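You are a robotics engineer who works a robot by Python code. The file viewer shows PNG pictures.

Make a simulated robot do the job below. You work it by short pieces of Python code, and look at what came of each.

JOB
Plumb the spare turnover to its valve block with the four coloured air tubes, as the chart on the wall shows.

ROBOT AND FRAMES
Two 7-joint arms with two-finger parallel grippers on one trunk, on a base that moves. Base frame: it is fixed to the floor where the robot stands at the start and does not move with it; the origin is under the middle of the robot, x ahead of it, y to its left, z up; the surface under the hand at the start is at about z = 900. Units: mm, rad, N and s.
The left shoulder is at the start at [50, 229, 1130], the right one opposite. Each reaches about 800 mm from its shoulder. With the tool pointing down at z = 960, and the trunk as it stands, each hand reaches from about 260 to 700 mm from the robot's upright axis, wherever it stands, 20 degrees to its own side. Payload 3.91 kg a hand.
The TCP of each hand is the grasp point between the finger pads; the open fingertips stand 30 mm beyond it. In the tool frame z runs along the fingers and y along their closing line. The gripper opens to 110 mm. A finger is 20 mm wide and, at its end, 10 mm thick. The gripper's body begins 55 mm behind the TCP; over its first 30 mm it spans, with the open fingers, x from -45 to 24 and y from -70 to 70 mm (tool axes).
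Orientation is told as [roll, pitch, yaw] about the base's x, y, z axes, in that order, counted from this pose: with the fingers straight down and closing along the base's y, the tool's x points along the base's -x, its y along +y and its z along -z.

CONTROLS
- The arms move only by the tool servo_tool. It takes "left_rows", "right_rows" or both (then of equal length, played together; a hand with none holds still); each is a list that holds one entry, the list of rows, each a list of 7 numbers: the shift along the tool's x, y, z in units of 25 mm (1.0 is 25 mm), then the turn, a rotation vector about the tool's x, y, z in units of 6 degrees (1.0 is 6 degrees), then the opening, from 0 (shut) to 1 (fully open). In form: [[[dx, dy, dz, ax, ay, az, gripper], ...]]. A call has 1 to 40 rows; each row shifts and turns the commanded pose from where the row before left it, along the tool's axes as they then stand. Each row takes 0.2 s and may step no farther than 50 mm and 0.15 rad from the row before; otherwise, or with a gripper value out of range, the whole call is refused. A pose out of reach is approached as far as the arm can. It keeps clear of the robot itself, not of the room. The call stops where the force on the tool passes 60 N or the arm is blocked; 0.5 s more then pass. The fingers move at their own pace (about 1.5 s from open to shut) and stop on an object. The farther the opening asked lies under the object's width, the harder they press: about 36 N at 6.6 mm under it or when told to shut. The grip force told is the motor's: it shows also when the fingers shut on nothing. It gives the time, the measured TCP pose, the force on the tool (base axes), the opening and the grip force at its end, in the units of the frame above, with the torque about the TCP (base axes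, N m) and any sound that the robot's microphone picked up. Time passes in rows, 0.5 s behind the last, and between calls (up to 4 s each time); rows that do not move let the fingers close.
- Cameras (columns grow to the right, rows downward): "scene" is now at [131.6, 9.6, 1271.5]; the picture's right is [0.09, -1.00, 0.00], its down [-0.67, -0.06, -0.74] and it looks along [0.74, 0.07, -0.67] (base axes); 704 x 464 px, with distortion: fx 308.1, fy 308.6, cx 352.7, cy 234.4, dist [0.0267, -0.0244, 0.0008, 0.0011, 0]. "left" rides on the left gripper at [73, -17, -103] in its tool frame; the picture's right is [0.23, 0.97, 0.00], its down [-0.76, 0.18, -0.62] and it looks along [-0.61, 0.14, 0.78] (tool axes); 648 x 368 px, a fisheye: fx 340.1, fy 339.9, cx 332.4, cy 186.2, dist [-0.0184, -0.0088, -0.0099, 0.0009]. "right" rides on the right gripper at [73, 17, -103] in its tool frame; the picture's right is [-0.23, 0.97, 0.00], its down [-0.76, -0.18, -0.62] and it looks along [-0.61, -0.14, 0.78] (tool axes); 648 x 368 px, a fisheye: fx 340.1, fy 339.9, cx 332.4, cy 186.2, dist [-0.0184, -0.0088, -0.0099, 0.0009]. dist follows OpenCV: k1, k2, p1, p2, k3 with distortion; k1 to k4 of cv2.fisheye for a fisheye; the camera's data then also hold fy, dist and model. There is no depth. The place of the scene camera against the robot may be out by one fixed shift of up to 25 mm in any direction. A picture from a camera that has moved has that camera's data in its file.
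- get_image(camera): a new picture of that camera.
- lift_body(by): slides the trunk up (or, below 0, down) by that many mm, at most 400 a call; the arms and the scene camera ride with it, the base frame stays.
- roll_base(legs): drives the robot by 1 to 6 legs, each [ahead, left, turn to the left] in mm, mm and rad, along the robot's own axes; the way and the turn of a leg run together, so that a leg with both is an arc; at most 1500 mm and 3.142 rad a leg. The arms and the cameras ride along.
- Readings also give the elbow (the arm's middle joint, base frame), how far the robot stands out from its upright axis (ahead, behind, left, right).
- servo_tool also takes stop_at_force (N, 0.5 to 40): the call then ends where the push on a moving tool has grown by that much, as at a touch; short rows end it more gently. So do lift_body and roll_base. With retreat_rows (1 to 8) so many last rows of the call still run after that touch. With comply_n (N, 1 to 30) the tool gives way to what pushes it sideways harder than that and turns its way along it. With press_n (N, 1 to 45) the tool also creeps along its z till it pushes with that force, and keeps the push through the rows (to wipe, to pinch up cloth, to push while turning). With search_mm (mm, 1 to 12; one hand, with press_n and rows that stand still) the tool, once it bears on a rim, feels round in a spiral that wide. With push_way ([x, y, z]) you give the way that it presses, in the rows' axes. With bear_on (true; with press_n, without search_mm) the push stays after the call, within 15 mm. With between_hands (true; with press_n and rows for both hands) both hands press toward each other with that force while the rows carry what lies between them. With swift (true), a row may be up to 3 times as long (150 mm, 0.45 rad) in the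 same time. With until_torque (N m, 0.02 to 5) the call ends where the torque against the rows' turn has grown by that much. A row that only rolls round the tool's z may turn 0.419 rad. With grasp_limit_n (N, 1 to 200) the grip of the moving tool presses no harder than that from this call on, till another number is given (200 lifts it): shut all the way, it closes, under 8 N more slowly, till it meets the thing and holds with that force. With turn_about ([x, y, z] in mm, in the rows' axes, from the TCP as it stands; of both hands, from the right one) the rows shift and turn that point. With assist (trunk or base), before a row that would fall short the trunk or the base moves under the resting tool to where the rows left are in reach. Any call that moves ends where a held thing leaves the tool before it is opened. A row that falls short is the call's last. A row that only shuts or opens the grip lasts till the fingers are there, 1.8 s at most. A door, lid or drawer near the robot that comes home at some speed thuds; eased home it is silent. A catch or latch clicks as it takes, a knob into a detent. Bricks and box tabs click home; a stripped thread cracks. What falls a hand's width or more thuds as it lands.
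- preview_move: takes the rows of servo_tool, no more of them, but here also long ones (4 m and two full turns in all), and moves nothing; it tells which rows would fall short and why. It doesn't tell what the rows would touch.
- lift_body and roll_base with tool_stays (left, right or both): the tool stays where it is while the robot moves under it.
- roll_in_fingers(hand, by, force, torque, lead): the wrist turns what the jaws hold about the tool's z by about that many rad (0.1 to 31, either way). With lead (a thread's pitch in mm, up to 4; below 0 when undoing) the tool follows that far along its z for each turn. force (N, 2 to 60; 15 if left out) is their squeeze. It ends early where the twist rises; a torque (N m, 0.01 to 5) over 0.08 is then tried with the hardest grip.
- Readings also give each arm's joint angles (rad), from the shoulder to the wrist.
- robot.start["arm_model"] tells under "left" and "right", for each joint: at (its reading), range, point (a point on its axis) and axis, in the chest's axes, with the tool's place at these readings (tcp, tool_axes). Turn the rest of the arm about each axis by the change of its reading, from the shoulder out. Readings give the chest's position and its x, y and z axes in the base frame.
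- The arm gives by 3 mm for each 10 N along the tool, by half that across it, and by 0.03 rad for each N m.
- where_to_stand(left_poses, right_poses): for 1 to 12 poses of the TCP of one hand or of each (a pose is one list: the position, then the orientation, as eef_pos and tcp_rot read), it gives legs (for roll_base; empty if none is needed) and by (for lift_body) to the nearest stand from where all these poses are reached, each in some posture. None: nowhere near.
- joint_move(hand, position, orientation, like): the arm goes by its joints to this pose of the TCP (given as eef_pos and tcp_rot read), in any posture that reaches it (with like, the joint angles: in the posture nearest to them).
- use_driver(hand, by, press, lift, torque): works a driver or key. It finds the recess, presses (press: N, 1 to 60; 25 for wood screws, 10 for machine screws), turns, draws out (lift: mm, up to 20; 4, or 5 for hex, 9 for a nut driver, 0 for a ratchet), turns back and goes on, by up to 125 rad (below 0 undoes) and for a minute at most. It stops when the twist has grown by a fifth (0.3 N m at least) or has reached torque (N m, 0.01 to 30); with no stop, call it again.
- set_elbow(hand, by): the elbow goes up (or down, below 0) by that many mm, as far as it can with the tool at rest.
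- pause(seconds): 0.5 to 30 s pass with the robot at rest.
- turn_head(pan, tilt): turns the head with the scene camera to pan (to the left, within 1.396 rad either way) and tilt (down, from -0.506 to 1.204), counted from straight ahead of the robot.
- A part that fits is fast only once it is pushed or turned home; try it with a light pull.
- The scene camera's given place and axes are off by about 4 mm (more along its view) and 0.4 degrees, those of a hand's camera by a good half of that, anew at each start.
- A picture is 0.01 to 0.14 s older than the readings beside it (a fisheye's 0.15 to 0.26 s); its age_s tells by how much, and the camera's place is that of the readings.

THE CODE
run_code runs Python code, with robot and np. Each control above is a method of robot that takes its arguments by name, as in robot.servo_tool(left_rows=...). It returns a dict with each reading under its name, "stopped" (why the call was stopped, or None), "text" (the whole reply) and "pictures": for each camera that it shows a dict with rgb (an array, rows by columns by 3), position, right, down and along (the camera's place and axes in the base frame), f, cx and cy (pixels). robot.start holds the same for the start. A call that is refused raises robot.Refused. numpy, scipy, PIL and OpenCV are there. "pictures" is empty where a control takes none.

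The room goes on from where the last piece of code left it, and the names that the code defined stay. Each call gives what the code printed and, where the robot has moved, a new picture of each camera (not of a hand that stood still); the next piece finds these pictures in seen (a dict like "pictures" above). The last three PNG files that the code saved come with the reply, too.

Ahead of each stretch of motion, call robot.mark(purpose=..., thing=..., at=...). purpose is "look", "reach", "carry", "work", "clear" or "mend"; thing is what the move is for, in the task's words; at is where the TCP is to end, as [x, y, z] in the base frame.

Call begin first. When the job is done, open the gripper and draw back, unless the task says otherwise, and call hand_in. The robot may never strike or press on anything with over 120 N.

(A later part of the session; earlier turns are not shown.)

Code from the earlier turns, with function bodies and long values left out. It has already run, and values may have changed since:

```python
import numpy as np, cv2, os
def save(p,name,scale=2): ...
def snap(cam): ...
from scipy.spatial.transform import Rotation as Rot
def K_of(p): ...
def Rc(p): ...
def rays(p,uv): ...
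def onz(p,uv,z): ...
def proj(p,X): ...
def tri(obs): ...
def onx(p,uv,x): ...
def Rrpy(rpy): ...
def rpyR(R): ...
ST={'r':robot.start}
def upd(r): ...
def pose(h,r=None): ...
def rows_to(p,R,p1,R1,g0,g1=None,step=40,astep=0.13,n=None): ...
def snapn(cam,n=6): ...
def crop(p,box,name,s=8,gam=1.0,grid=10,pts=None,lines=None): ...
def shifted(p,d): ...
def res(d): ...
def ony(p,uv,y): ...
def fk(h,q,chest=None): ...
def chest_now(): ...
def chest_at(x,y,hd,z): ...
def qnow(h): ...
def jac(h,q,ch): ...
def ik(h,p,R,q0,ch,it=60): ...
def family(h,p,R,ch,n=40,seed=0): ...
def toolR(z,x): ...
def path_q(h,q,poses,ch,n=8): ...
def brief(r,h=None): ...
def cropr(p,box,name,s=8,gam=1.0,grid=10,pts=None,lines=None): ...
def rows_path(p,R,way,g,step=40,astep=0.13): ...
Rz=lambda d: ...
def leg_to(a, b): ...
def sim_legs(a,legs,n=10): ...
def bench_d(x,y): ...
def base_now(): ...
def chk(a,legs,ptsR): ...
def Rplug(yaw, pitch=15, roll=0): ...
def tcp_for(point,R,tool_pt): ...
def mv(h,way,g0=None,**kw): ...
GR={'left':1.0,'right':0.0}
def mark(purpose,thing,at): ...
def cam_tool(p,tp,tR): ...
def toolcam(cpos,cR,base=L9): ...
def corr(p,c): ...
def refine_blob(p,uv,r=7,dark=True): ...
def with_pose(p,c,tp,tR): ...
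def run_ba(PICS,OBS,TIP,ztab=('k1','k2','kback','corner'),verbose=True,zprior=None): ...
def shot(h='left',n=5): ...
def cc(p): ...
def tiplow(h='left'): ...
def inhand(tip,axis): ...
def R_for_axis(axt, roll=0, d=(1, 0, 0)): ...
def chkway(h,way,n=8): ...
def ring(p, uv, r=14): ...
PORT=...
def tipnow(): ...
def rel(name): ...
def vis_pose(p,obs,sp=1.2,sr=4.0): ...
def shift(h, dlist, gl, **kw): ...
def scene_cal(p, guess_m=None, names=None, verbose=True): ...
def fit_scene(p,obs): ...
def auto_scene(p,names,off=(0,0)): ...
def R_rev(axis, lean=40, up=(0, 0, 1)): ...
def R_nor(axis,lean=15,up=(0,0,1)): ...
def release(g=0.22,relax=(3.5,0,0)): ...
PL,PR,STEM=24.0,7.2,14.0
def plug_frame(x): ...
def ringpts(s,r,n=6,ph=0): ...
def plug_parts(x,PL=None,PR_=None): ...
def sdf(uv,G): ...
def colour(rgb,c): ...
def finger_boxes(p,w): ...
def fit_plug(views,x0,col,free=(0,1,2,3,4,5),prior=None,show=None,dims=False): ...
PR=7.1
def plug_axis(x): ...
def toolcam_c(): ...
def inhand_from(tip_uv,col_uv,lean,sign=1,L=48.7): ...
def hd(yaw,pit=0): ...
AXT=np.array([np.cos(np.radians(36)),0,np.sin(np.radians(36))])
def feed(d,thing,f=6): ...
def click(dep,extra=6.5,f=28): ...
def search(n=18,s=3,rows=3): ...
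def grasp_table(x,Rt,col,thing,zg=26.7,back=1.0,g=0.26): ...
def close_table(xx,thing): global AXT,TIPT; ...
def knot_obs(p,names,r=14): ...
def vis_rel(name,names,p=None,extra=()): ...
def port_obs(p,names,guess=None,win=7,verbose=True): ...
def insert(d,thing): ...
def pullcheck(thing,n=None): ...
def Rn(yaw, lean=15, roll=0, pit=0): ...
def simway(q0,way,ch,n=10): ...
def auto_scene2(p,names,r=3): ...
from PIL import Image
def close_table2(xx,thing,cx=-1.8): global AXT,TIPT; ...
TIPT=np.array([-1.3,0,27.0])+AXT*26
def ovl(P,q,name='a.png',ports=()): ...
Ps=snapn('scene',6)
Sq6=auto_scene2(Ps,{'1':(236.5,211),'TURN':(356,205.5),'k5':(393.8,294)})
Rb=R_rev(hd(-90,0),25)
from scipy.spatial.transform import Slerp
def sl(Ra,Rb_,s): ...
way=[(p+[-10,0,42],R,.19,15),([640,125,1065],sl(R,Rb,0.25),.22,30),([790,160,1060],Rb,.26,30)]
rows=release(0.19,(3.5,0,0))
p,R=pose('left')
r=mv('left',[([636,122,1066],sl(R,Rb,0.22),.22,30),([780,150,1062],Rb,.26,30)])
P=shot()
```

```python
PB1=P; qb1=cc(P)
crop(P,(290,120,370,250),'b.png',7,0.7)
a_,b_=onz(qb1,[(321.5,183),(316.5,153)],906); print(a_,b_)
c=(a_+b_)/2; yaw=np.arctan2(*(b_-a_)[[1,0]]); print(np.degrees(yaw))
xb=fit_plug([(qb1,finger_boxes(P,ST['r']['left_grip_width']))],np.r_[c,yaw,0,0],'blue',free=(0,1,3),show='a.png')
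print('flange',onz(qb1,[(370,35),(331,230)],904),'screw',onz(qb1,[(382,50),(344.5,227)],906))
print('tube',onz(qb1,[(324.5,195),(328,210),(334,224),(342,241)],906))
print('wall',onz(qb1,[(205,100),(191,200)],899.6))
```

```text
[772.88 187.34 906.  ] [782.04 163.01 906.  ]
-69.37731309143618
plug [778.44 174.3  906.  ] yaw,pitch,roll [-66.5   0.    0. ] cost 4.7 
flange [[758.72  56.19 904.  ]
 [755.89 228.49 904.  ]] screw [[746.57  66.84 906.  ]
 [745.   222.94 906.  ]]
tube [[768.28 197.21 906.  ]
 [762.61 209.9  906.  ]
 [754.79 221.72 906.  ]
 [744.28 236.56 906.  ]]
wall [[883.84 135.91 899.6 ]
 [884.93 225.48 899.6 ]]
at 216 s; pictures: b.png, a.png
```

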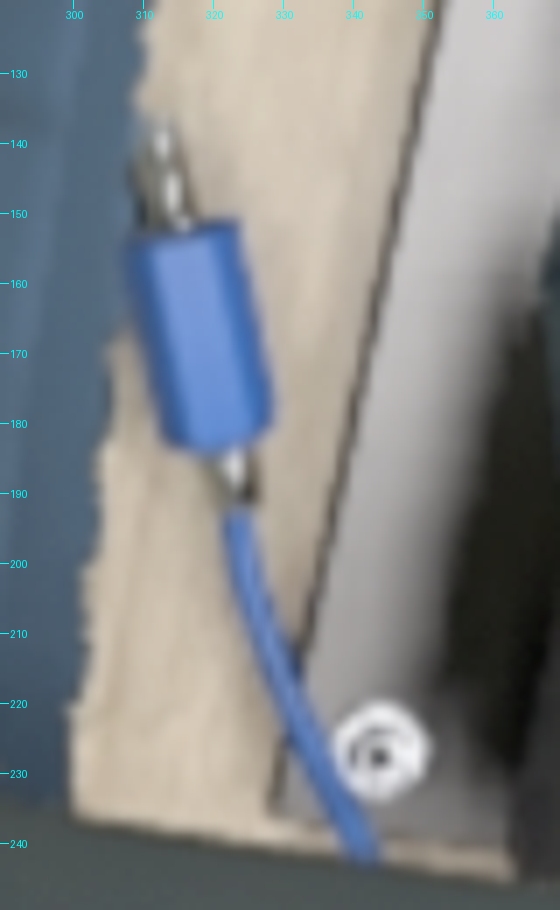

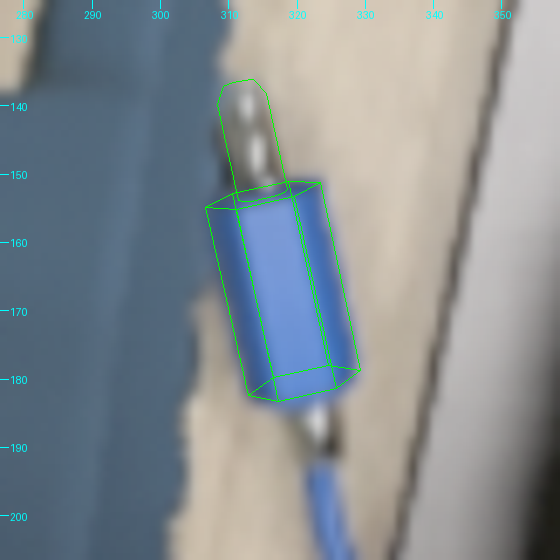

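```python
import itertools
def boxpts(lo,hi,n=7):
    return np.array(list(itertools.product(*[np.linspace(a,b,n) for a,b in zip(lo,hi)])))
def dbox(Pn,lo,hi):
    d=np.maximum(np.array(lo)-Pn,Pn-np.array(hi)); o=np.linalg.norm(np.maximum(d,0),axis=1); return (o+np.minimum(d.max(1),0)).min()
OBS={'turn':([656,55,899],[726,237,989]),'jaws':([672,55,989],[712,137,1016]),'valve':([656,315,899],[723,457,1026]),'wall':([884,-500,800],[1000,900,2000])}
def clear(t,R,g):
    w=max(56,g*55+15)
    parts={'body':boxpts([-45,-w,-85],[24,w,-55],13),'cam':boxpts([55,-37,-125],[95,3,-88],6),'up':boxpts([-50,-60,-230],[50,60,-85],7)}
    return {k+'-'+o:round(dbox(t+v@R.T,*OBS[o]),1) for k,v in parts.items() for o in OBS if dbox(t+v@R.T,*OBS[o])<25}
p,R=pose('left'); q0=qnow('left')
for h,ln,s in [(-40,8,23),(-35,8,25),(-35,10,27),(-30,10,30),(-45,8,21)]:
    Rt=Rn(h,ln); l=np.array([-np.sin(np.radians(h)),np.cos(np.radians(h)),0])
    zg=30-(5.8-10*np.sin(np.radians(ln)))/np.cos(np.radians(ln))
    t=tcp_for(xb[:3]+l*s,Rt,[-1.5,0,zg])
    print(h,ln,s,t,round(zg,1),clear(t,Rt,0.72))
    simway(q0,[(t+[0,0,115],sl(R,Rt,0.7)),(t+[0,0,40],Rt),(t,Rt)],chest_now())
```

```text
-40 8 23 [789.37 195.16 931.09] 25.5 {'body-turn': np.float64(2.6), 'cam-turn': np.float64(16.0), 'up-turn': np.float64(19.3)}
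   [ 789.  195. 1046.] [ 1.55  1.13 -1.69  1.12 -1.41  1.34 -2.35] 0.0 el [ 577.  431. 1272.] wr [ 791.  223. 1234.]
   [789. 195. 971.] [ 1.42  1.11 -1.75  1.16 -1.54  1.12 -2.92] 0.2 el [ 577.  425. 1250.] wr [ 769.  212. 1159.]
   [789. 195. 931.] [ 1.34  1.06 -1.76  1.09 -1.52  1.03 -2.94] 0.0 el [ 578.  413. 1235.] wr [ 769.  212. 1119.]
-35 8 25 [788.65 197.67 931.09] 25.5 {'body-turn': np.float64(4.0), 'cam-turn': np.float64(16.0), 'up-turn': np.float64(19.3)}
   [ 789.  198. 1046.] [ 1.55  1.14 -1.7   1.13 -1.42  1.34 -2.28] 0.0 el [ 577.  434. 1272.] wr [ 789.  225. 1234.]
   [789. 198. 971.] [ 1.43  1.11 -1.76  1.18 -1.55  1.12 -2.82] 0.2 el [ 577.  427. 1251.] wr [ 767.  213. 1159.]
   [789. 198. 931.] [ 1.35  1.07 -1.77  1.11 -1.53  1.03 -2.84] 0.0 el [ 578.  415. 1236.] wr [ 767.  213. 1119.]
-35 10 27 [789.04 199.84 931.22] 25.9 {'body-turn': np.float64(2.7), 'cam-turn': np.float64(12.4), 'up-turn': np.float64(17.2)}
   [ 789.  200. 1046.] [ 1.56  1.16 -1.7   1.17 -1.44  1.31 -2.26] 0.0 el [ 575.  440. 1273.] wr [ 785.  228. 1234.]
   [789. 200. 971.] [ 1.43  1.14 -1.76  1.22 -1.57  1.08 -2.8 ] 0.2 el [ 576.  435. 1252.] wr [ 762.  219. 1158.]
   [789. 200. 931.] [ 1.35  1.09 -1.78  1.15 -1.56  0.99 -2.82] 0.0 el [ 576.  423. 1238.] wr [ 762.  219. 1118.]
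-30 10 30 [788.27 203.27 931.22] 25.9 {'body-turn': np.float64(4.4), 'cam-turn': np.float64(12.4), 'up-turn': np.float64(17.2)}
   [ 788.  203. 1046.] [ 1.56  1.17 -1.71  1.18 -1.45  1.31 -2.19] 0.0 el [ 574.  443. 1273.] wr [ 783.  230. 1234.]
   [788. 203. 971.] [ 1.44  1.15 -1.78  1.23 -1.59  1.09 -2.7 ] 0.2 el [ 575.  437. 1254.] wr [ 760.  220. 1158.]
   [788. 203. 931.] [ 1.36  1.1  -1.79  1.16 -1.57  0.99 -2.71] 0.0 el [ 576.  425. 1239.] wr [ 760.  220. 1118.]
-45 8 21 [789.73 192.72 931.09] 25.5 {'body-turn': np.float64(1.3), 'cam-turn': np.float64(16.7), 'up-turn': np.float64(19.3)}
   [ 790.  193. 1046.] [ 1.54  1.12 -1.68  1.1  -1.4   1.34 -2.42] 0.0 el [ 578.  429. 1271.] wr [ 793.  222. 1234.]
   [790. 193. 971.] [ 1.38  1.11 -1.68  1.17 -1.57  1.14 -2.99] 4.6 el [ 577.  427. 1245.] wr [ 767.  210. 1159.]
   [790. 193. 931.] [ 1.3   1.07 -1.69  1.12 -1.57  1.05 -2.99] 8.3 el [ 576.  417. 1230.] wr [ 764.  209. 1120.]
at 216 s; pictures: none, as the robot has not moved
```

```python
hB,lnB,sB=-37,8,26
Rt=Rn(hB,lnB); lB=np.array([-np.sin(np.radians(hB)),np.cos(np.radians(hB)),0])
tB=tcp_for(xb[:3]+lB*sB,Rt,[-1.5,0,25.5]); print(tB,clear(tB,Rt,0.76))
p,R=pose('left')
mark('reach','blue tube',tB+[0,0,35])
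r=mv('left',[(tB+[0,-10,100],sl(R,Rt,0.8),0.66,30),(tB+[0,0,35],Rt,0.76,20)])
P=shot(); PB2=P; Image.fromarray(P['rgb']).resize((1296,736),Image.LANCZOS).save('l.png')
fb2=finger_boxes(P,ST['r']['left_grip_width'])
xb2=fit_plug([(cc(P),fb2)],xb,'blue',free=(0,1,3),show='a.png')
xb3=fit_plug([(cc(P),fb2),(qb1,finger_boxes(PB1,28.7))],xb2,'blue',free=(0,1,2,3,4),show='b.png')
```

```text
[790.07 198.1  931.04] {'body-turn': np.float64(4.0), 'cam-turn': np.float64(16.0), 'up-turn': np.float64(19.3)}
left pos [787.0, 199.3, 965.9] rot [0.003, -0.143, -0.645] F [0.4, 0.0, -0.2] T [0.04, -0.03, 0.0] w 83.4 gf 0.0
   q [1.415, 1.122, -1.751, 1.192, -1.562, 1.114, -2.845] elbow [578.0, 429.4, 1250.4]
t 220.3 stopped None | left joints allow a turn about the tool's z of: [0.0, -5.76] | robot x, y, heading: [69.8, 253.3, -0.857] | stands out: [551.0, 295.0, 565.0, 524.0] | chest position: [69.2, 251.2, 1275.9]
plug [775.92 176.89 906.  ] yaw,pitch,roll [-67.9   0.    0. ] cost 101.0 
plug [778.09 174.87 901.59] yaw,pitch,roll [-67.2   0.9   0. ] cost 45.4
at 220 s; pictures: scene, left, l.png, a.png, b.png
```

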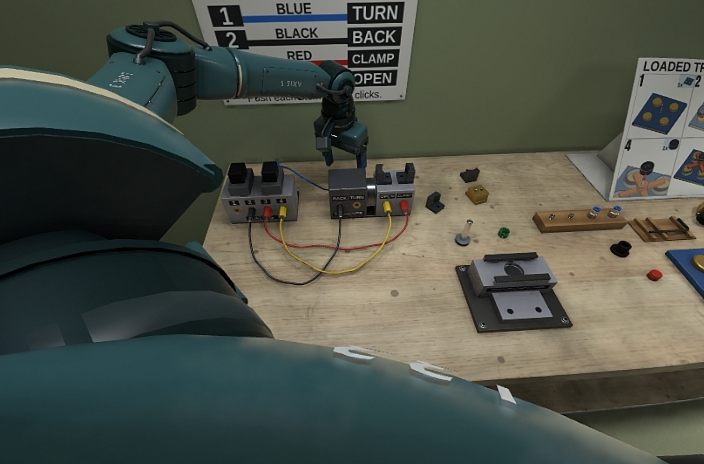

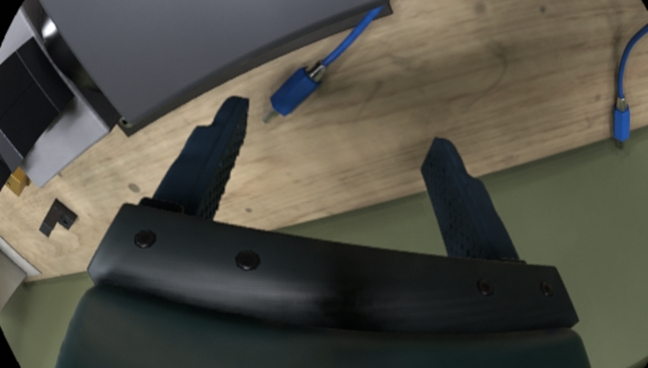

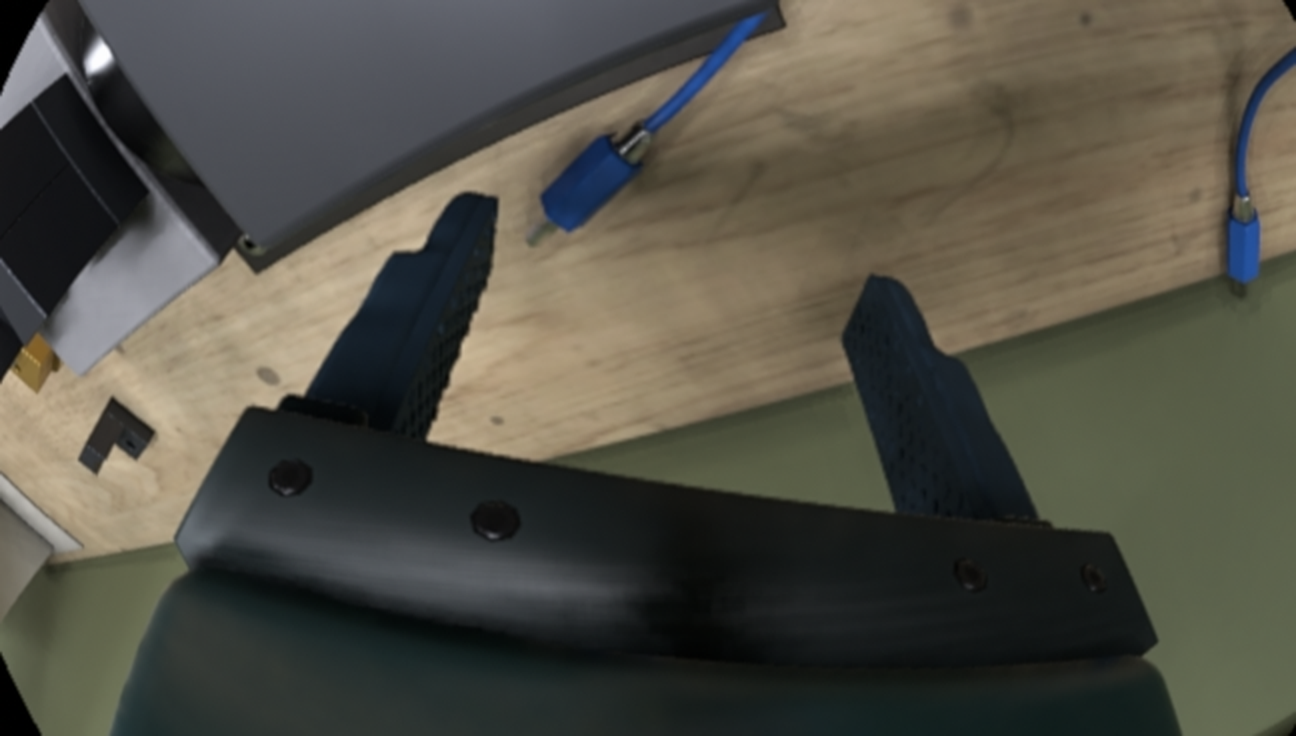

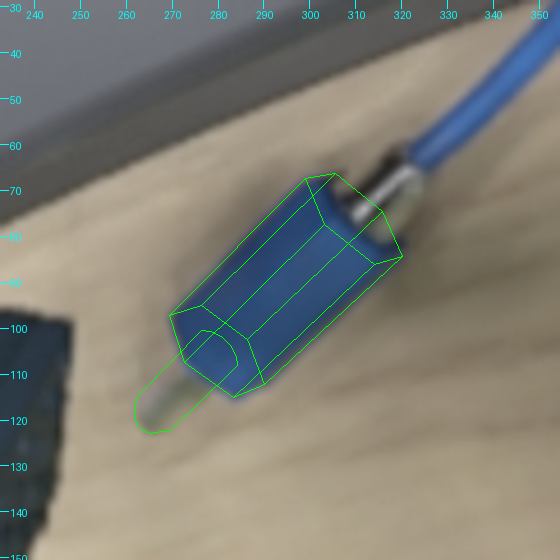

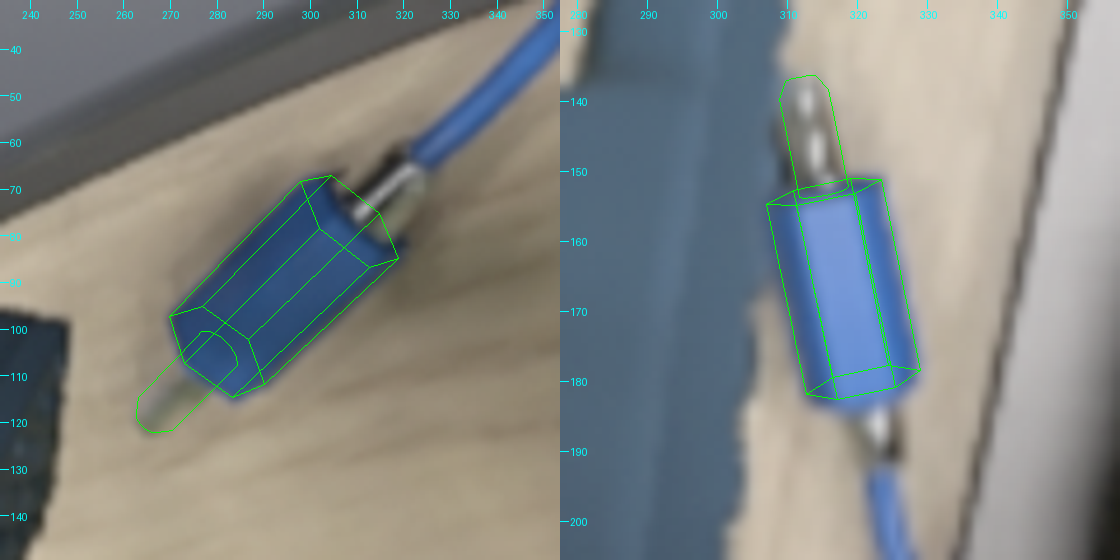

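```python
q2=cc(P)
print('flange edge',onz(q2,[(392,13),(300,47),(235,77),(129,135)],903.6))
print('top edge',onz(q2,[(370,3),(300,36),(200,80),(131,125)],988))
print('other plug',onz(q2,[(622,108),(622,140),(621,147)],906))
p,R=pose('left')
tB=tcp_for(xb2[:3]+lB*(sB+1.5),Rt,[-1.5,0,25.5]); print(tB,tB-p,clear(tB,Rt,0.78))
g=0.78
for sx in (-10,10):
    for yy in (0,10):
        print(sx,yy,(tB+Rt@[sx,-(g*55+yy),30]).round(1))
b,s,cl=plug_parts(xb2,PL,PR)
print('body in tool',((b-tB)@Rt).round(1).min(0),((b-tB)@Rt).round(1).max(0)); print('stem',((s-tB)@Rt).round(1).min(0),((s-tB)@Rt).round(1).max(0))
```

```text
flange edge [[756.22 236.68 903.6 ]
 [755.93 190.11 903.6 ]
 [755.95 151.74 903.6 ]
 [754.72  60.95 903.6 ]]
top edge [[724.04 232.24 988.  ]
 [725.21 215.98 988.  ]
 [724.04 189.25 988.  ]
 [724.7  160.56 988.  ]]
other plug [[852.52 374.8  906.  ]
 [883.87 380.73 906.  ]
 [891.2  381.24 906.  ]]
[788.45 201.88 931.04] [  1.45   2.58 -34.86] {'body-turn': np.float64(1.8), 'cam-turn': np.float64(16.0), 'up-turn': np.float64(19.3)}
-10 0 [773.9 159.1 902.7]
-10 10 [767.9 151.2 902.7]
10 0 [758.1 171.1 899.9]
10 10 [752.  163.1 899.9]
body in tool [-15.3 -39.8  17.7] [ 12.3 -15.2  33.3]
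stem [-24.5 -42.4  24. ] [-10.2 -31.1  31.3]
at 220 s; pictures: none, as the robot has not moved
```

```python
mark('reach','blue tube',tB)
r=mv('left',[(tB+[0,0,16],Rt,0.78,10),(tB+[0,0,7],Rt,0.78,4)],stop_at_force=4)
print('tip z',round(tiplow(),1))
P=shot(); Image.fromarray(P['rgb']).resize((1296,736),Image.LANCZOS).save('l.png')
xb4=fit_plug([(cc(P),finger_boxes(P,ST['r']['left_grip_width']))],xb2,'blue',free=(0,1,3))
p,R=pose('left'); print('centre in tool',R.T@(xb4[:3]-p))
```

```text
left pos [790.6, 200.6, 939.4] rot [0.001, -0.145, -0.645] F [-0.3, 0.6, 0.0] T [0.02, -0.01, -0.02] w 85.3 gf 0.0
   q [1.351, 1.093, -1.751, 1.136, -1.545, 1.051, -2.873] elbow [579.4, 422.3, 1239.0]
t 222.0 stopped None | left joints allow a turn about the tool's z of: [0.0, -5.76] | robot x, y, heading: [69.8, 253.3, -0.857] | stands out: [550.0, 295.0, 568.0, 524.0] | chest position: [69.2, 251.2, 1275.9]
tip z 908.2
plug [777.51 175.29 906.  ] yaw,pitch,roll [-67.   0.   0.] cost 129.1 
centre in tool [  0.12 -28.13  33.71]
at 222 s; pictures: scene, left, l.png
```

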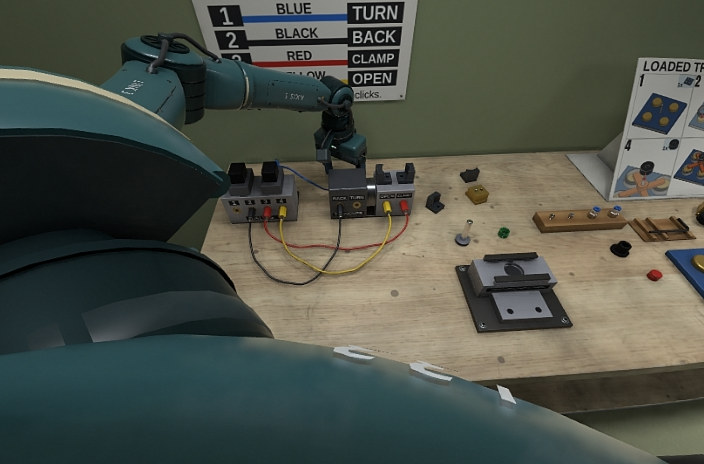

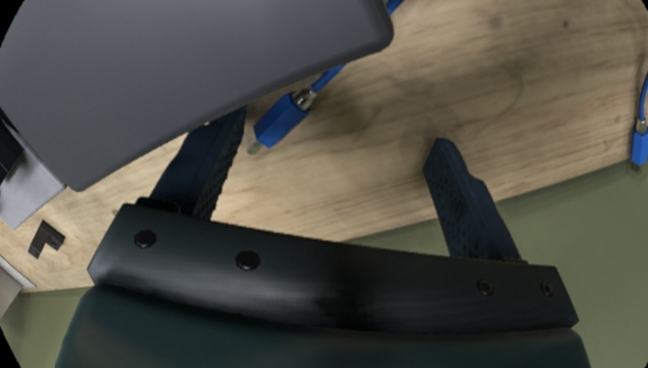

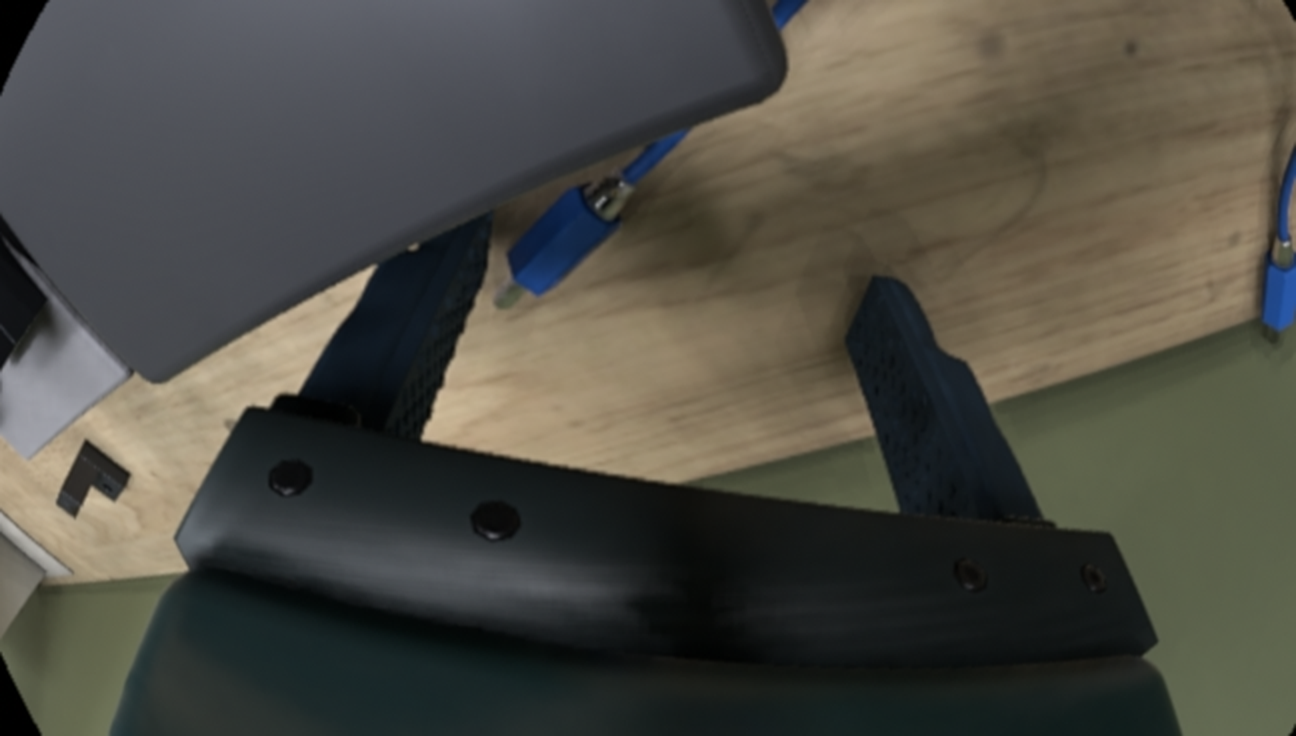

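```python
r=shift('left',[[0,0,-2.6],[0,0,0],[0,0,-0.6],[0,0,-1.3],[0,0,-1.3],[0,0,-1.3],[0,0,-1.3],[0,0,-1.3],[0,0,-1.0]],[0.78,0.70,0.64,0.61,0.58,0.55,0.52,0.50,0.48],stop_at_force=3)
print('tip z',round(tiplow(),1))
g=ST['r']['left_grip_width']/110
if tiplow()<902.3:
    r=shift('left',[[0,0,0.6],[0,0,0],[0,0,0],[0,0,0]],list(np.linspace(g,0.21,5)[1:]))
P=shot(); Image.fromarray(P['rgb']).resize((1296,736),Image.LANCZOS).save('l.png')
```

```text
left pos [789.1, 201.6, 936.7] rot [0.0, -0.143, -0.644] F [0.3, 0.2, -0.1] T [-0.01, 0.01, 0.02] w 77.7 gf 0.2
   q [1.347, 1.093, -1.751, 1.136, -1.545, 1.047, -2.875] elbow [578.5, 422.0, 1237.4]
t 223.1 stopped stopped in row 2 (left hand): the force on the tool changed by as much as was asked; the commanded pose now lies on the row's line, as far along as the tool got | left joints allow a turn about the tool's z of: [0.0, -5.76] | robot x, y, heading: [69.8, 253.3, -0.855] | stands out: [549.0, 295.0, 568.0, 524.0] | chest position: [69.1, 251.1, 1275.9] | stopped in row 2 (left hand): the force on the tool changed by as much as was asked; the commanded pose now lies on the row's line, as far along as the tool got
tip z 905.6
at 223 s; pictures: scene, left, l.png
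```

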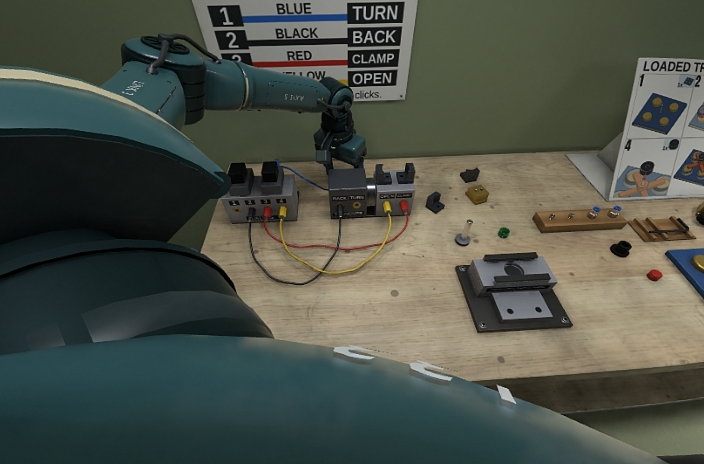

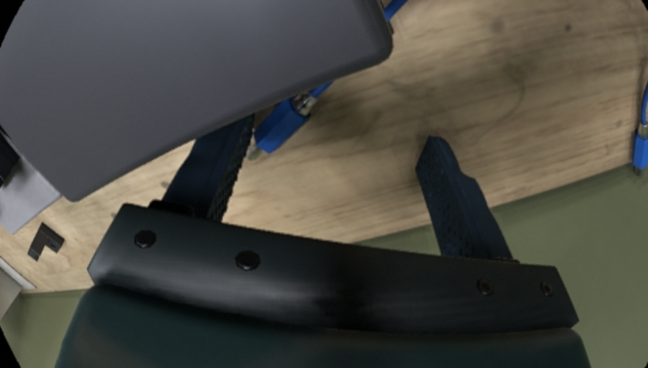

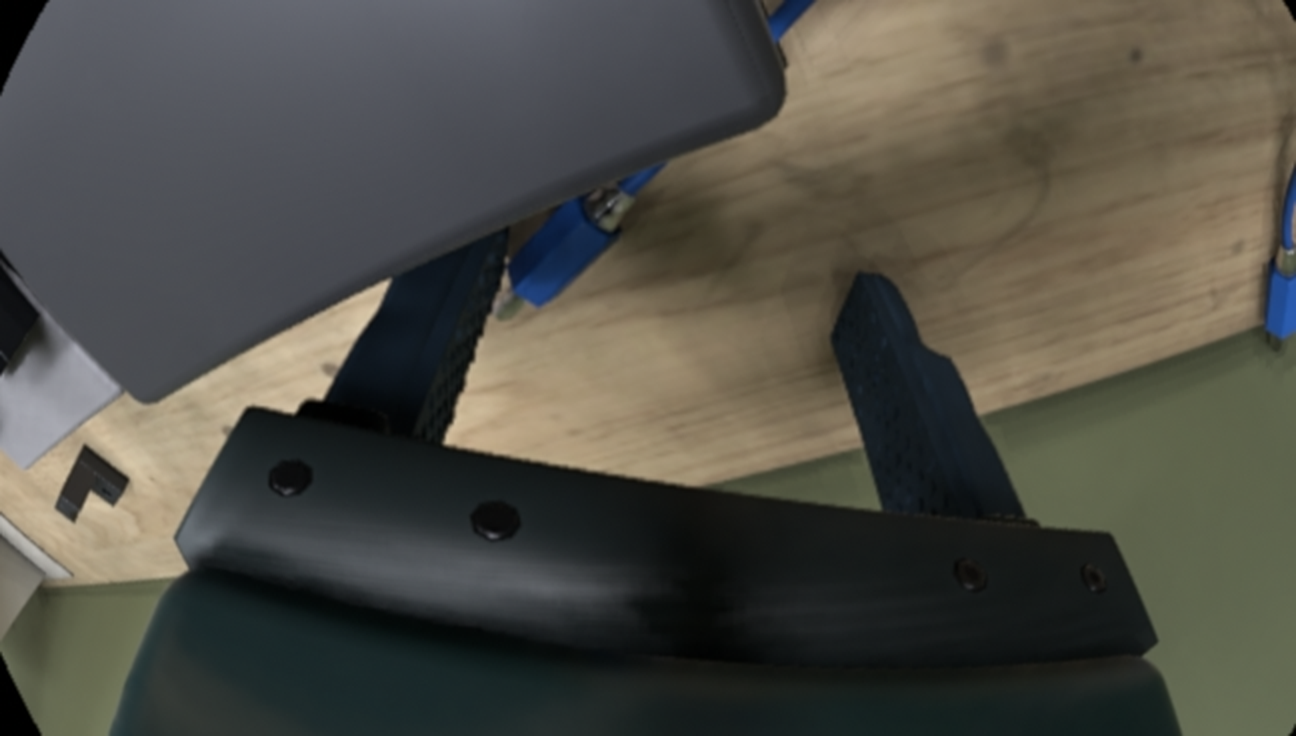

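```python
r=shift('left',[[0,0,0.2],[0,0,0],[0,0,-1.0],[0,0,-1.3],[0,0,-1.3],[0,0,-1.3],[0,0,-1.3],[0,0,-1.3],[0,0,-1.0]],[0.66,0.62,0.59,0.56,0.53,0.50,0.47,0.45,0.43],stop_at_force=3)
print('tip z',round(tiplow(),1))
g=ST['r']['left_grip_width']/110
if tiplow()<902.3:
    r=shift('left',[[0,0,0.6],[0,0,0],[0,0,0],[0,0,0]],list(np.linspace(g,0.21,5)[1:]))
P=shot(); Image.fromarray(P['rgb']).resize((1296,736),Image.LANCZOS).save('l.png')
```

```text
left pos [790.0, 202.5, 931.2] rot [0.0, -0.141, -0.644] F [-0.5, 0.4, 0.6] T [0.0, -0.01, 0.01] w 47.6 gf 0.1
   q [1.333, 1.08, -1.747, 1.117, -1.539, 1.037, -2.882] elbow [579.1, 420.4, 1235.4]
t 225.6 stopped stopped in row 9 (left hand): the force on the tool changed by as much as was asked; the commanded pose now lies on the row's line, as far along as the tool got | left joints allow a turn about the tool's z of: [0.0, -5.76] | robot x, y, heading: [69.8, 253.3, -0.857] | stands out: [551.0, 295.0, 568.0, 524.0] | chest position: [69.1, 251.2, 1275.8] | stopped in row 9 (left hand): the force on the tool changed by as much as was asked; the commanded pose now lies on the row's line, as far along as the tool got
tip z 900.1
left pos [790.0, 202.3, 931.2] rot [0.0, -0.141, -0.644] F [0.6, 0.5, 0.5] T [0.02, 0.01, -0.03] w 23.6 gf 0.0
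   q [1.332, 1.08, -1.747, 1.115, -1.539, 1.038, -2.882] elbow [579.1, 420.4, 1235.4]
t 226.7 stopped None | left joints allow a turn about the tool's z of: [0.0, -5.76] | robot x, y, heading: [69.8, 253.3, -0.857] | stands out: [551.0, 295.0, 568.0, 524.0] | chest position: [69.2, 251.1, 1275.9]
at 227 s; pictures: scene, left, l.png
```

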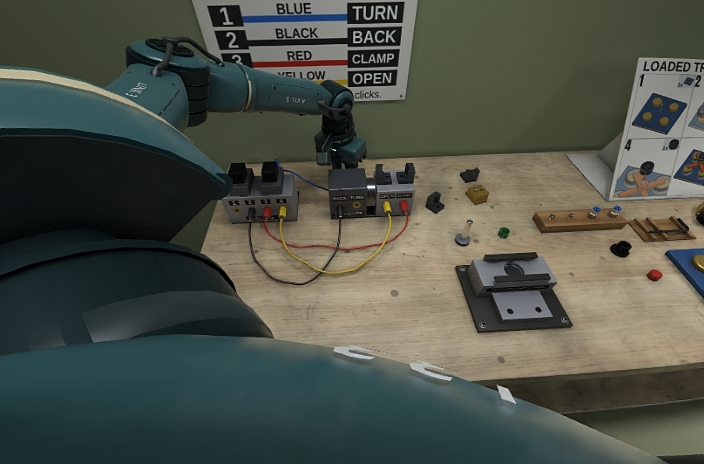

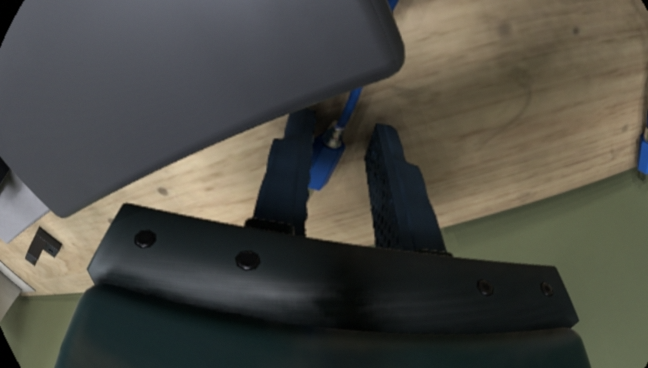

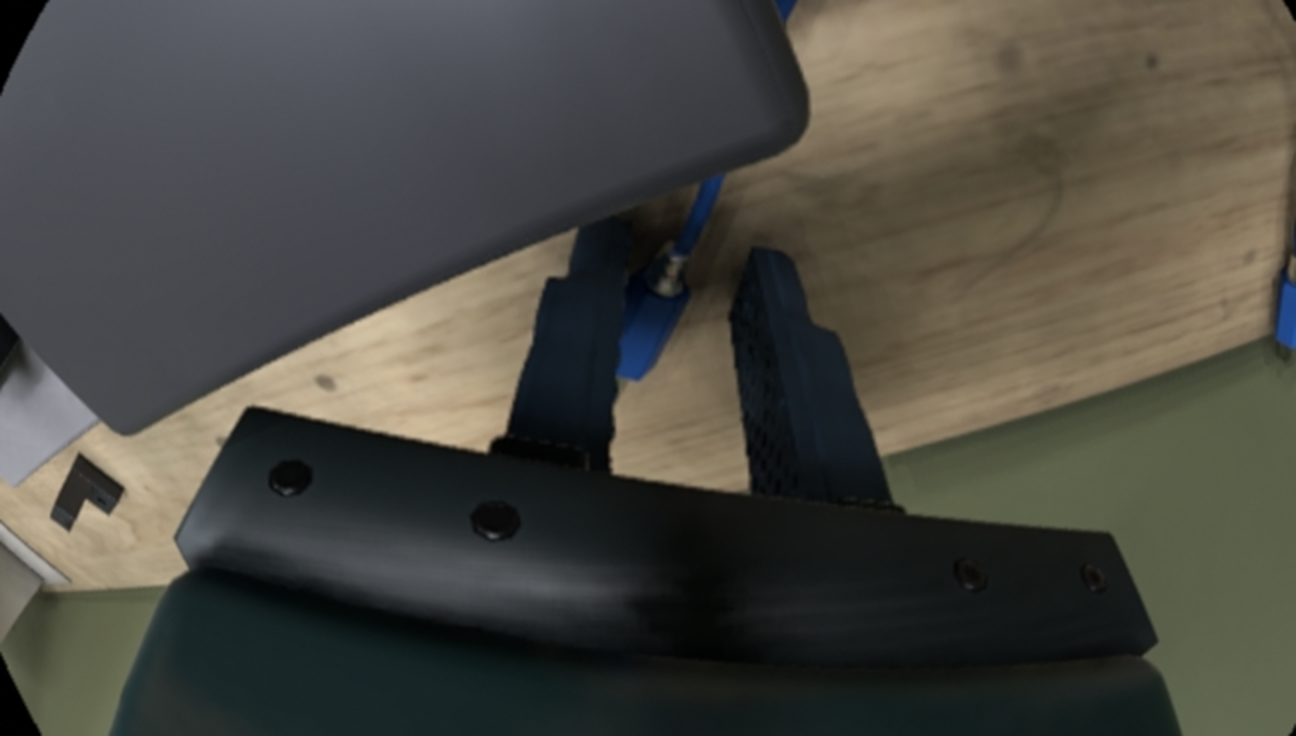

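```python
p,R=pose('left')
x0=np.r_[p+R@[-9,-5,26.5],np.radians(-44),0,0]; x0[2]=905.9
xb5=fit_plug([(cc(P),finger_boxes(P,ST['r']['left_grip_width']))],x0,'blue',free=(0,1,3),show='a.png')
print('centre in tool',R.T@(xb5[:3]-p),'axis',np.round(R.T@plug_axis(xb5),3))
```

```text
plug [800.75 186.37 905.9 ] yaw,pitch,roll [-44.6   0.    0. ] cost 26.3 
centre in tool [-14.43  -6.29  27.6 ] axis [-0.98 -0.13  0.14]
at 227 s; pictures: a.png
```

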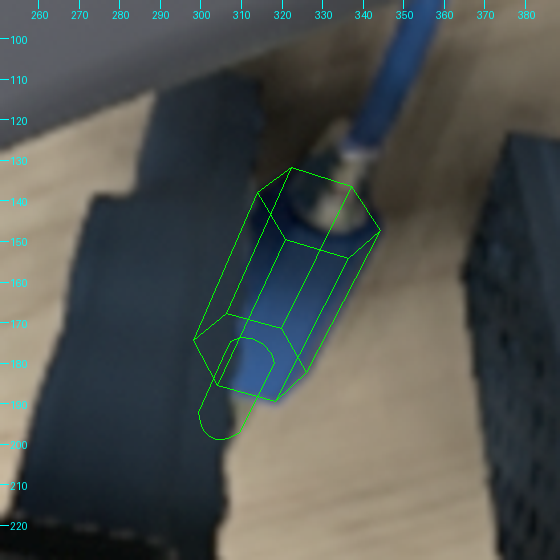

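```python
Rt=Rn(-40.5,8); tB=tcp_for(xb5[:3],Rt,[-1.6,0,25.5]); tB[2]=p[2]+1.0; print(tB,clear(tB,Rt,0.22))
mark('reach','blue tube',tB)
r=mv('left',[(p+R@[-1.5,-5.5,0]+[0,0,1.0],R,0.22,6),(tB,Rt,0.22,7),(tB+[0,0,-4],Rt,0.22,1.3)],stop_at_force=3)
print('tip z',round(tiplow(),1))
P=shot(); p,R=pose('left')
xb6=fit_plug([(cc(P),finger_boxes(P,ST['r']['left_grip_width']))],xb5,'blue',free=(0,1,3),show='a.png')
print('centre in tool',R.T@(xb6[:3]-p),'axis',np.round(R.T@plug_axis(xb6),3))
```

```text
[796.84 189.7  932.2 ] {'body-turn': np.float64(9.9), 'body-wall': np.float64(22.7), 'cam-turn': np.float64(17.1), 'up-turn': np.float64(20.4), 'up-wall': np.float64(19.5)}
left pos [796.1, 188.6, 931.3] rot [0.002, -0.139, -0.703] F [-0.2, -0.2, 0.2] T [0.01, 0.01, 0.03] w 23.6 gf 0.1
   q [1.326, 1.031, -1.733, 1.047, -1.518, 1.049, -2.969] elbow [580.4, 407.1, 1230.4]
t 228.9 stopped stopped in row 7 (left hand): the force on the tool changed by as much as was asked; the commanded pose now lies on the row's line, as far along as the tool got | left joints allow a turn about the tool's z of: [0.0, -5.934] | robot x, y, heading: [69.8, 253.3, -0.857] | stands out: [563.0, 295.0, 564.0, 524.0] | chest position: [69.1, 251.2, 1275.8] | stopped in row 7 (left hand): the force on the tool changed by as much as was asked; the commanded pose now lies on the row's line, as far along as the tool got
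tip z 900.2
plug [801.95 185.48 905.9 ] yaw,pitch,roll [-43.9   0.    0. ] cost 145.6 
centre in tool [-2.9   1.35 26.06] axis [-0.99 -0.06  0.14]
at 229 s; pictures: scene, left, a.png
```

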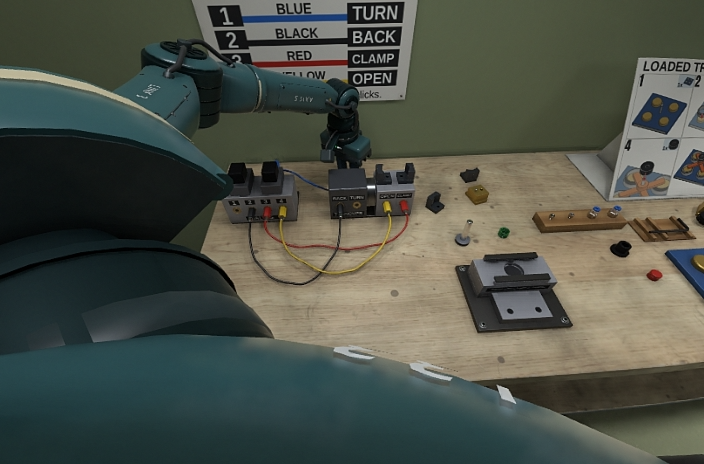

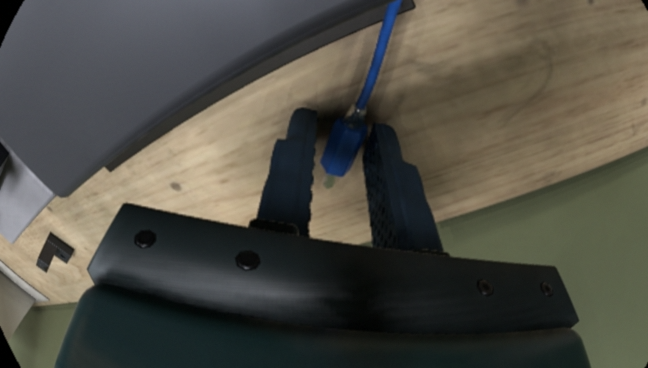

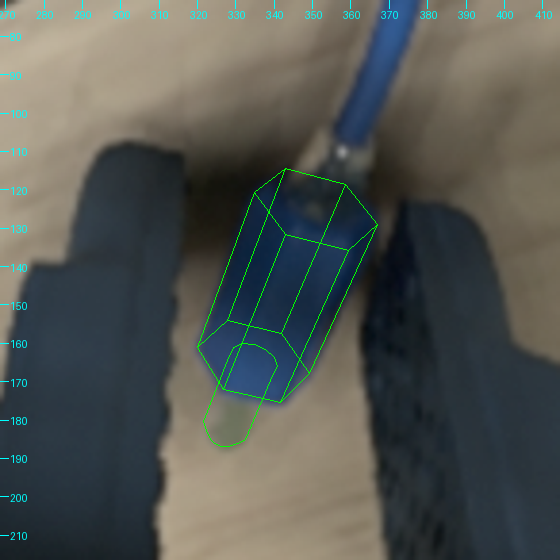

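```python
close_table(xb6,'blue tube')
P=shot(); p,R=pose('left'); PBH=P
x0=xb6.copy(); x0[3]=np.arctan2(*(R@AXT)[[1,0]])
xh=fit_plug([(cc(P),finger_boxes(P,ST['r']['left_grip_width']))],x0,'blue',free=(0,1),show='a.png'); print(R.T@(xh[:3]-p))
Ps=snapn('scene',4); crop(Ps,(255,125,435,225),'b.png',7,0.7)
```

```text
left pos [797.5, 188.9, 931.5] rot [0.002, -0.139, -0.703] F [0.3, 0.0, 0.2] T [0.02, -0.02, -0.04] w 13.4 gf 36.2
   q [1.326, 1.031, -1.731, 1.04, -1.517, 1.051, -2.974] elbow [580.4, 407.1, 1230.4]
t 229.8 stopped None | left joints allow a turn about the tool's z of: [0.0, -5.934] | robot x, y, heading: [69.8, 253.3, -0.857] | stands out: [564.0, 295.0, 565.0, 524.0] | chest position: [69.1, 251.2, 1275.9]
TIPT [-28.65   0.    29.86] [-0.99  0.    0.14]
plug [802.26 184.42 905.9 ] yaw,pitch,roll [-40.3   0.    0. ] cost 3.7 
[-2.91 -0.39 26.26]
at 230 s; pictures: scene, left, a.png, b.png
```

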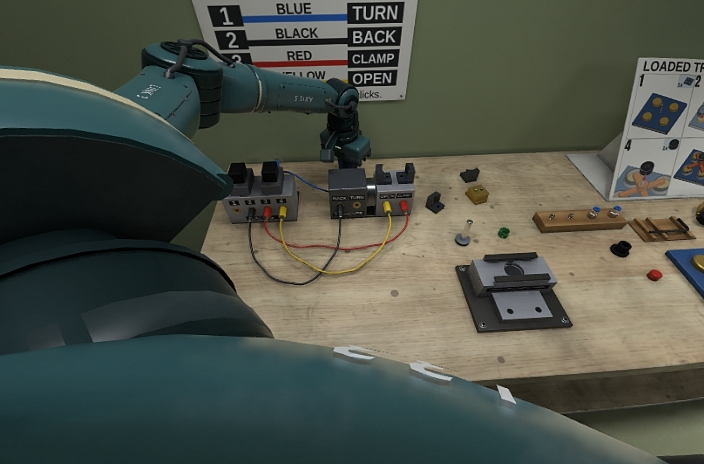

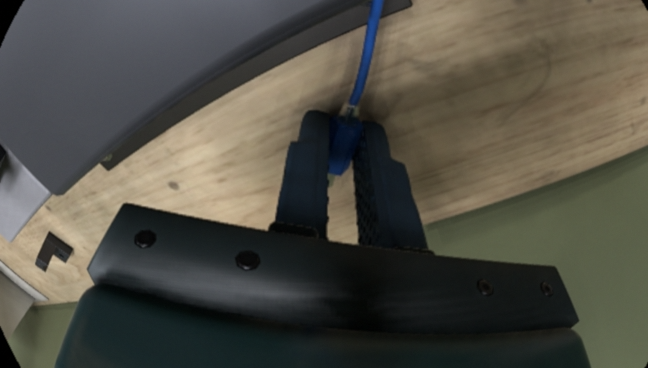

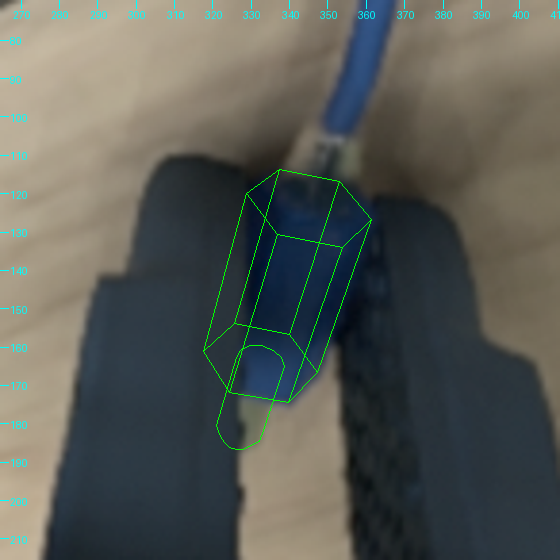

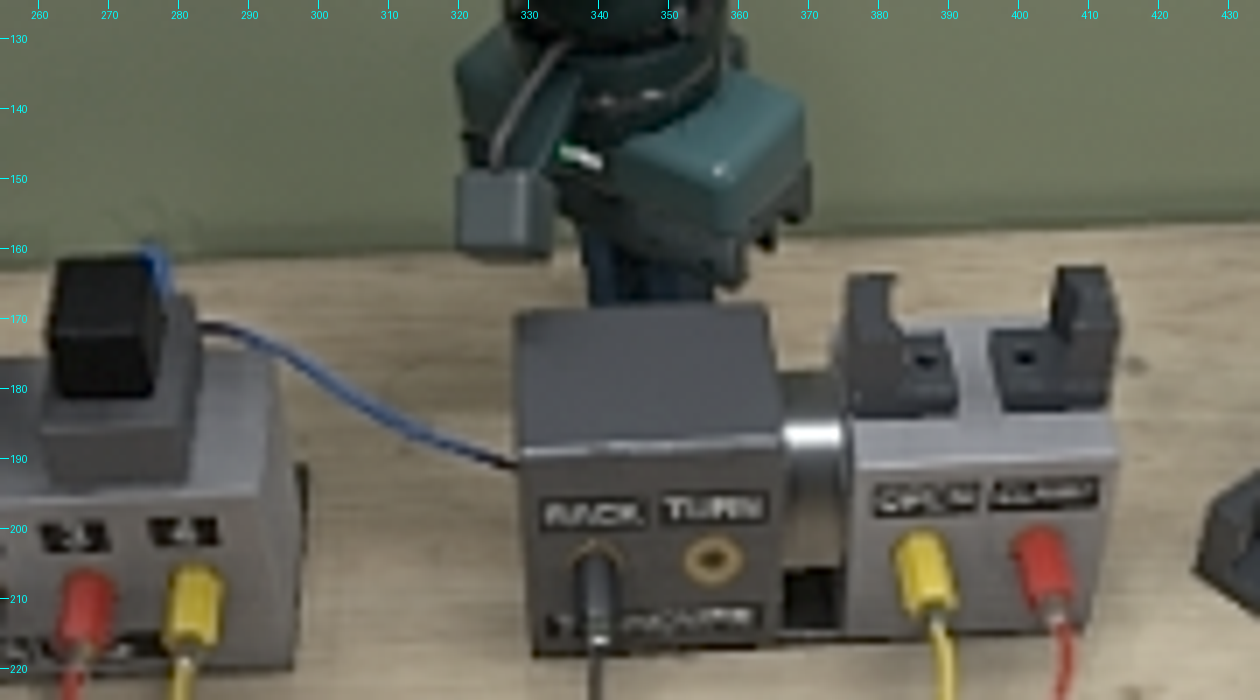

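```python
import linecache
RI=R_for_axis(AXT); t1=tcp_for(PORT['1']+[-16,0,6],RI,TIPT); print(t1, clear(tcp_for(PORT['1']+[14,0,0],RI,TIPT),RI,0.2))
p,R=pose('left')
wayA=[(p+[0,8,55],Rn(-34,8),0,22),([795,250,1140],Rn(-10,8,0,-14),0,35),([795,305,1320],Rn(15,8,8,-38),0,30),([770,300,1440],Rn(20,8,8,-52),0,16)]
wayB=[([620,260,1450],Rn(15,8,5,-52),0,22),([540,205,1425],Rn(20,8,5,-49),0,20),([465,170,1375],Rn(25,8,10,-42),0,16),([470,205,1300],Rn(32,8,8,-33),0,18),([520,320,1180],Rn(40,8,0,-18),0,28),([565,420,1060],Rn(35,8,0,-3),0,28)]
simway(qnow('left'),wayA+wayB+[([588,440,1005],Rn(14,8)),(t1,RI)],chest_now())
print(robot.preview_move(left_rows=[rows_path(p,R,[(w[0],w[1],0,60) for w in wayA+wayB],0,astep=0.3)])['text'])
```

```text
[606.99 433.5  976.4 ] {'body-valve': np.float64(2.7)}
   [798. 197. 986.] [ 1.44  1.11 -1.72  1.15 -1.56  1.17 -2.83] 0.0 el [ 578.  425. 1253.] wr [ 776.  212. 1175.]
   [ 795  250 1140] [ 1.73  1.39 -1.64  1.55 -1.83  1.41 -2.29] 0.0 el [ 551.  506. 1287.] wr [ 725.  262. 1316.]
   [ 795  305 1320] [ 1.99  1.45 -1.46  1.73 -2.19  1.7  -2.01] 0.0 el [ 538.  527. 1301.] wr [ 657.  295. 1451.]
   [ 770  300 1440] [ 2.15  1.28 -1.4   1.7  -2.42  1.91 -2.09] 0.0 el [ 552.  490. 1338.] wr [ 608.  269. 1534.]
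   [ 620  260 1450] [ 2.96  1.07 -2.2   2.03 -1.89  2.   -1.64] 16.3 el [ 501.  505. 1435.] wr [ 466.  227. 1543.]
   [ 540  205 1425] [ 2.96  0.74 -2.23  2.09 -1.51  2.   -1.2 ] 11.9 el [ 460.  451. 1509.] wr [ 389.  160. 1525.]
   [ 465  170 1375] [ 2.9   0.59 -2.11  2.18 -1.22  1.93 -0.81] 0.0 el [ 441.  412. 1534.] wr [ 321.  139. 1495.]
   [ 470  205 1300] [ 2.86  0.72 -2.21  2.35 -1.17  1.84 -0.58] 0.0 el [ 472.  429. 1507.] wr [ 351.  162. 1442.]
   [ 520  320 1180] [ 2.85  1.41 -2.56  2.5  -1.5   2.   -0.64] 21.0 el [ 526.  538. 1330.] wr [ 457.  246. 1349.]
   [ 565  420 1060] [ 1.65  2.15 -1.74  2.38 -1.86  1.56 -1.43] 23.4 el [ 380.  656. 1261.] wr [ 535.  399. 1246.]
   [ 588  440 1005] [ 1.6   2.16 -1.9   2.22 -1.9   1.29 -1.92] 0.2 el [ 375.  658. 1264.] wr [ 562.  434. 1193.]
   [607. 434. 976.] [ 1.59  2.08 -1.98  2.12 -1.91  1.16 -2.16] 0.0 el [ 397.  649. 1265.] wr [ 581.  433. 1165.]
left hand would fall short: row 14, 15, 16, 17, 18, 19, 20, 22, 23, 24, 25, 26 (row 14: joint 1, 6 at its end (1 is at the shoulder); short by 24.0 mm and 0.0 rad; another posture of the arm reaches the last pose; with assist the robot looks for a place from which the rows are in reach)
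at 230 s; pictures: scene
```

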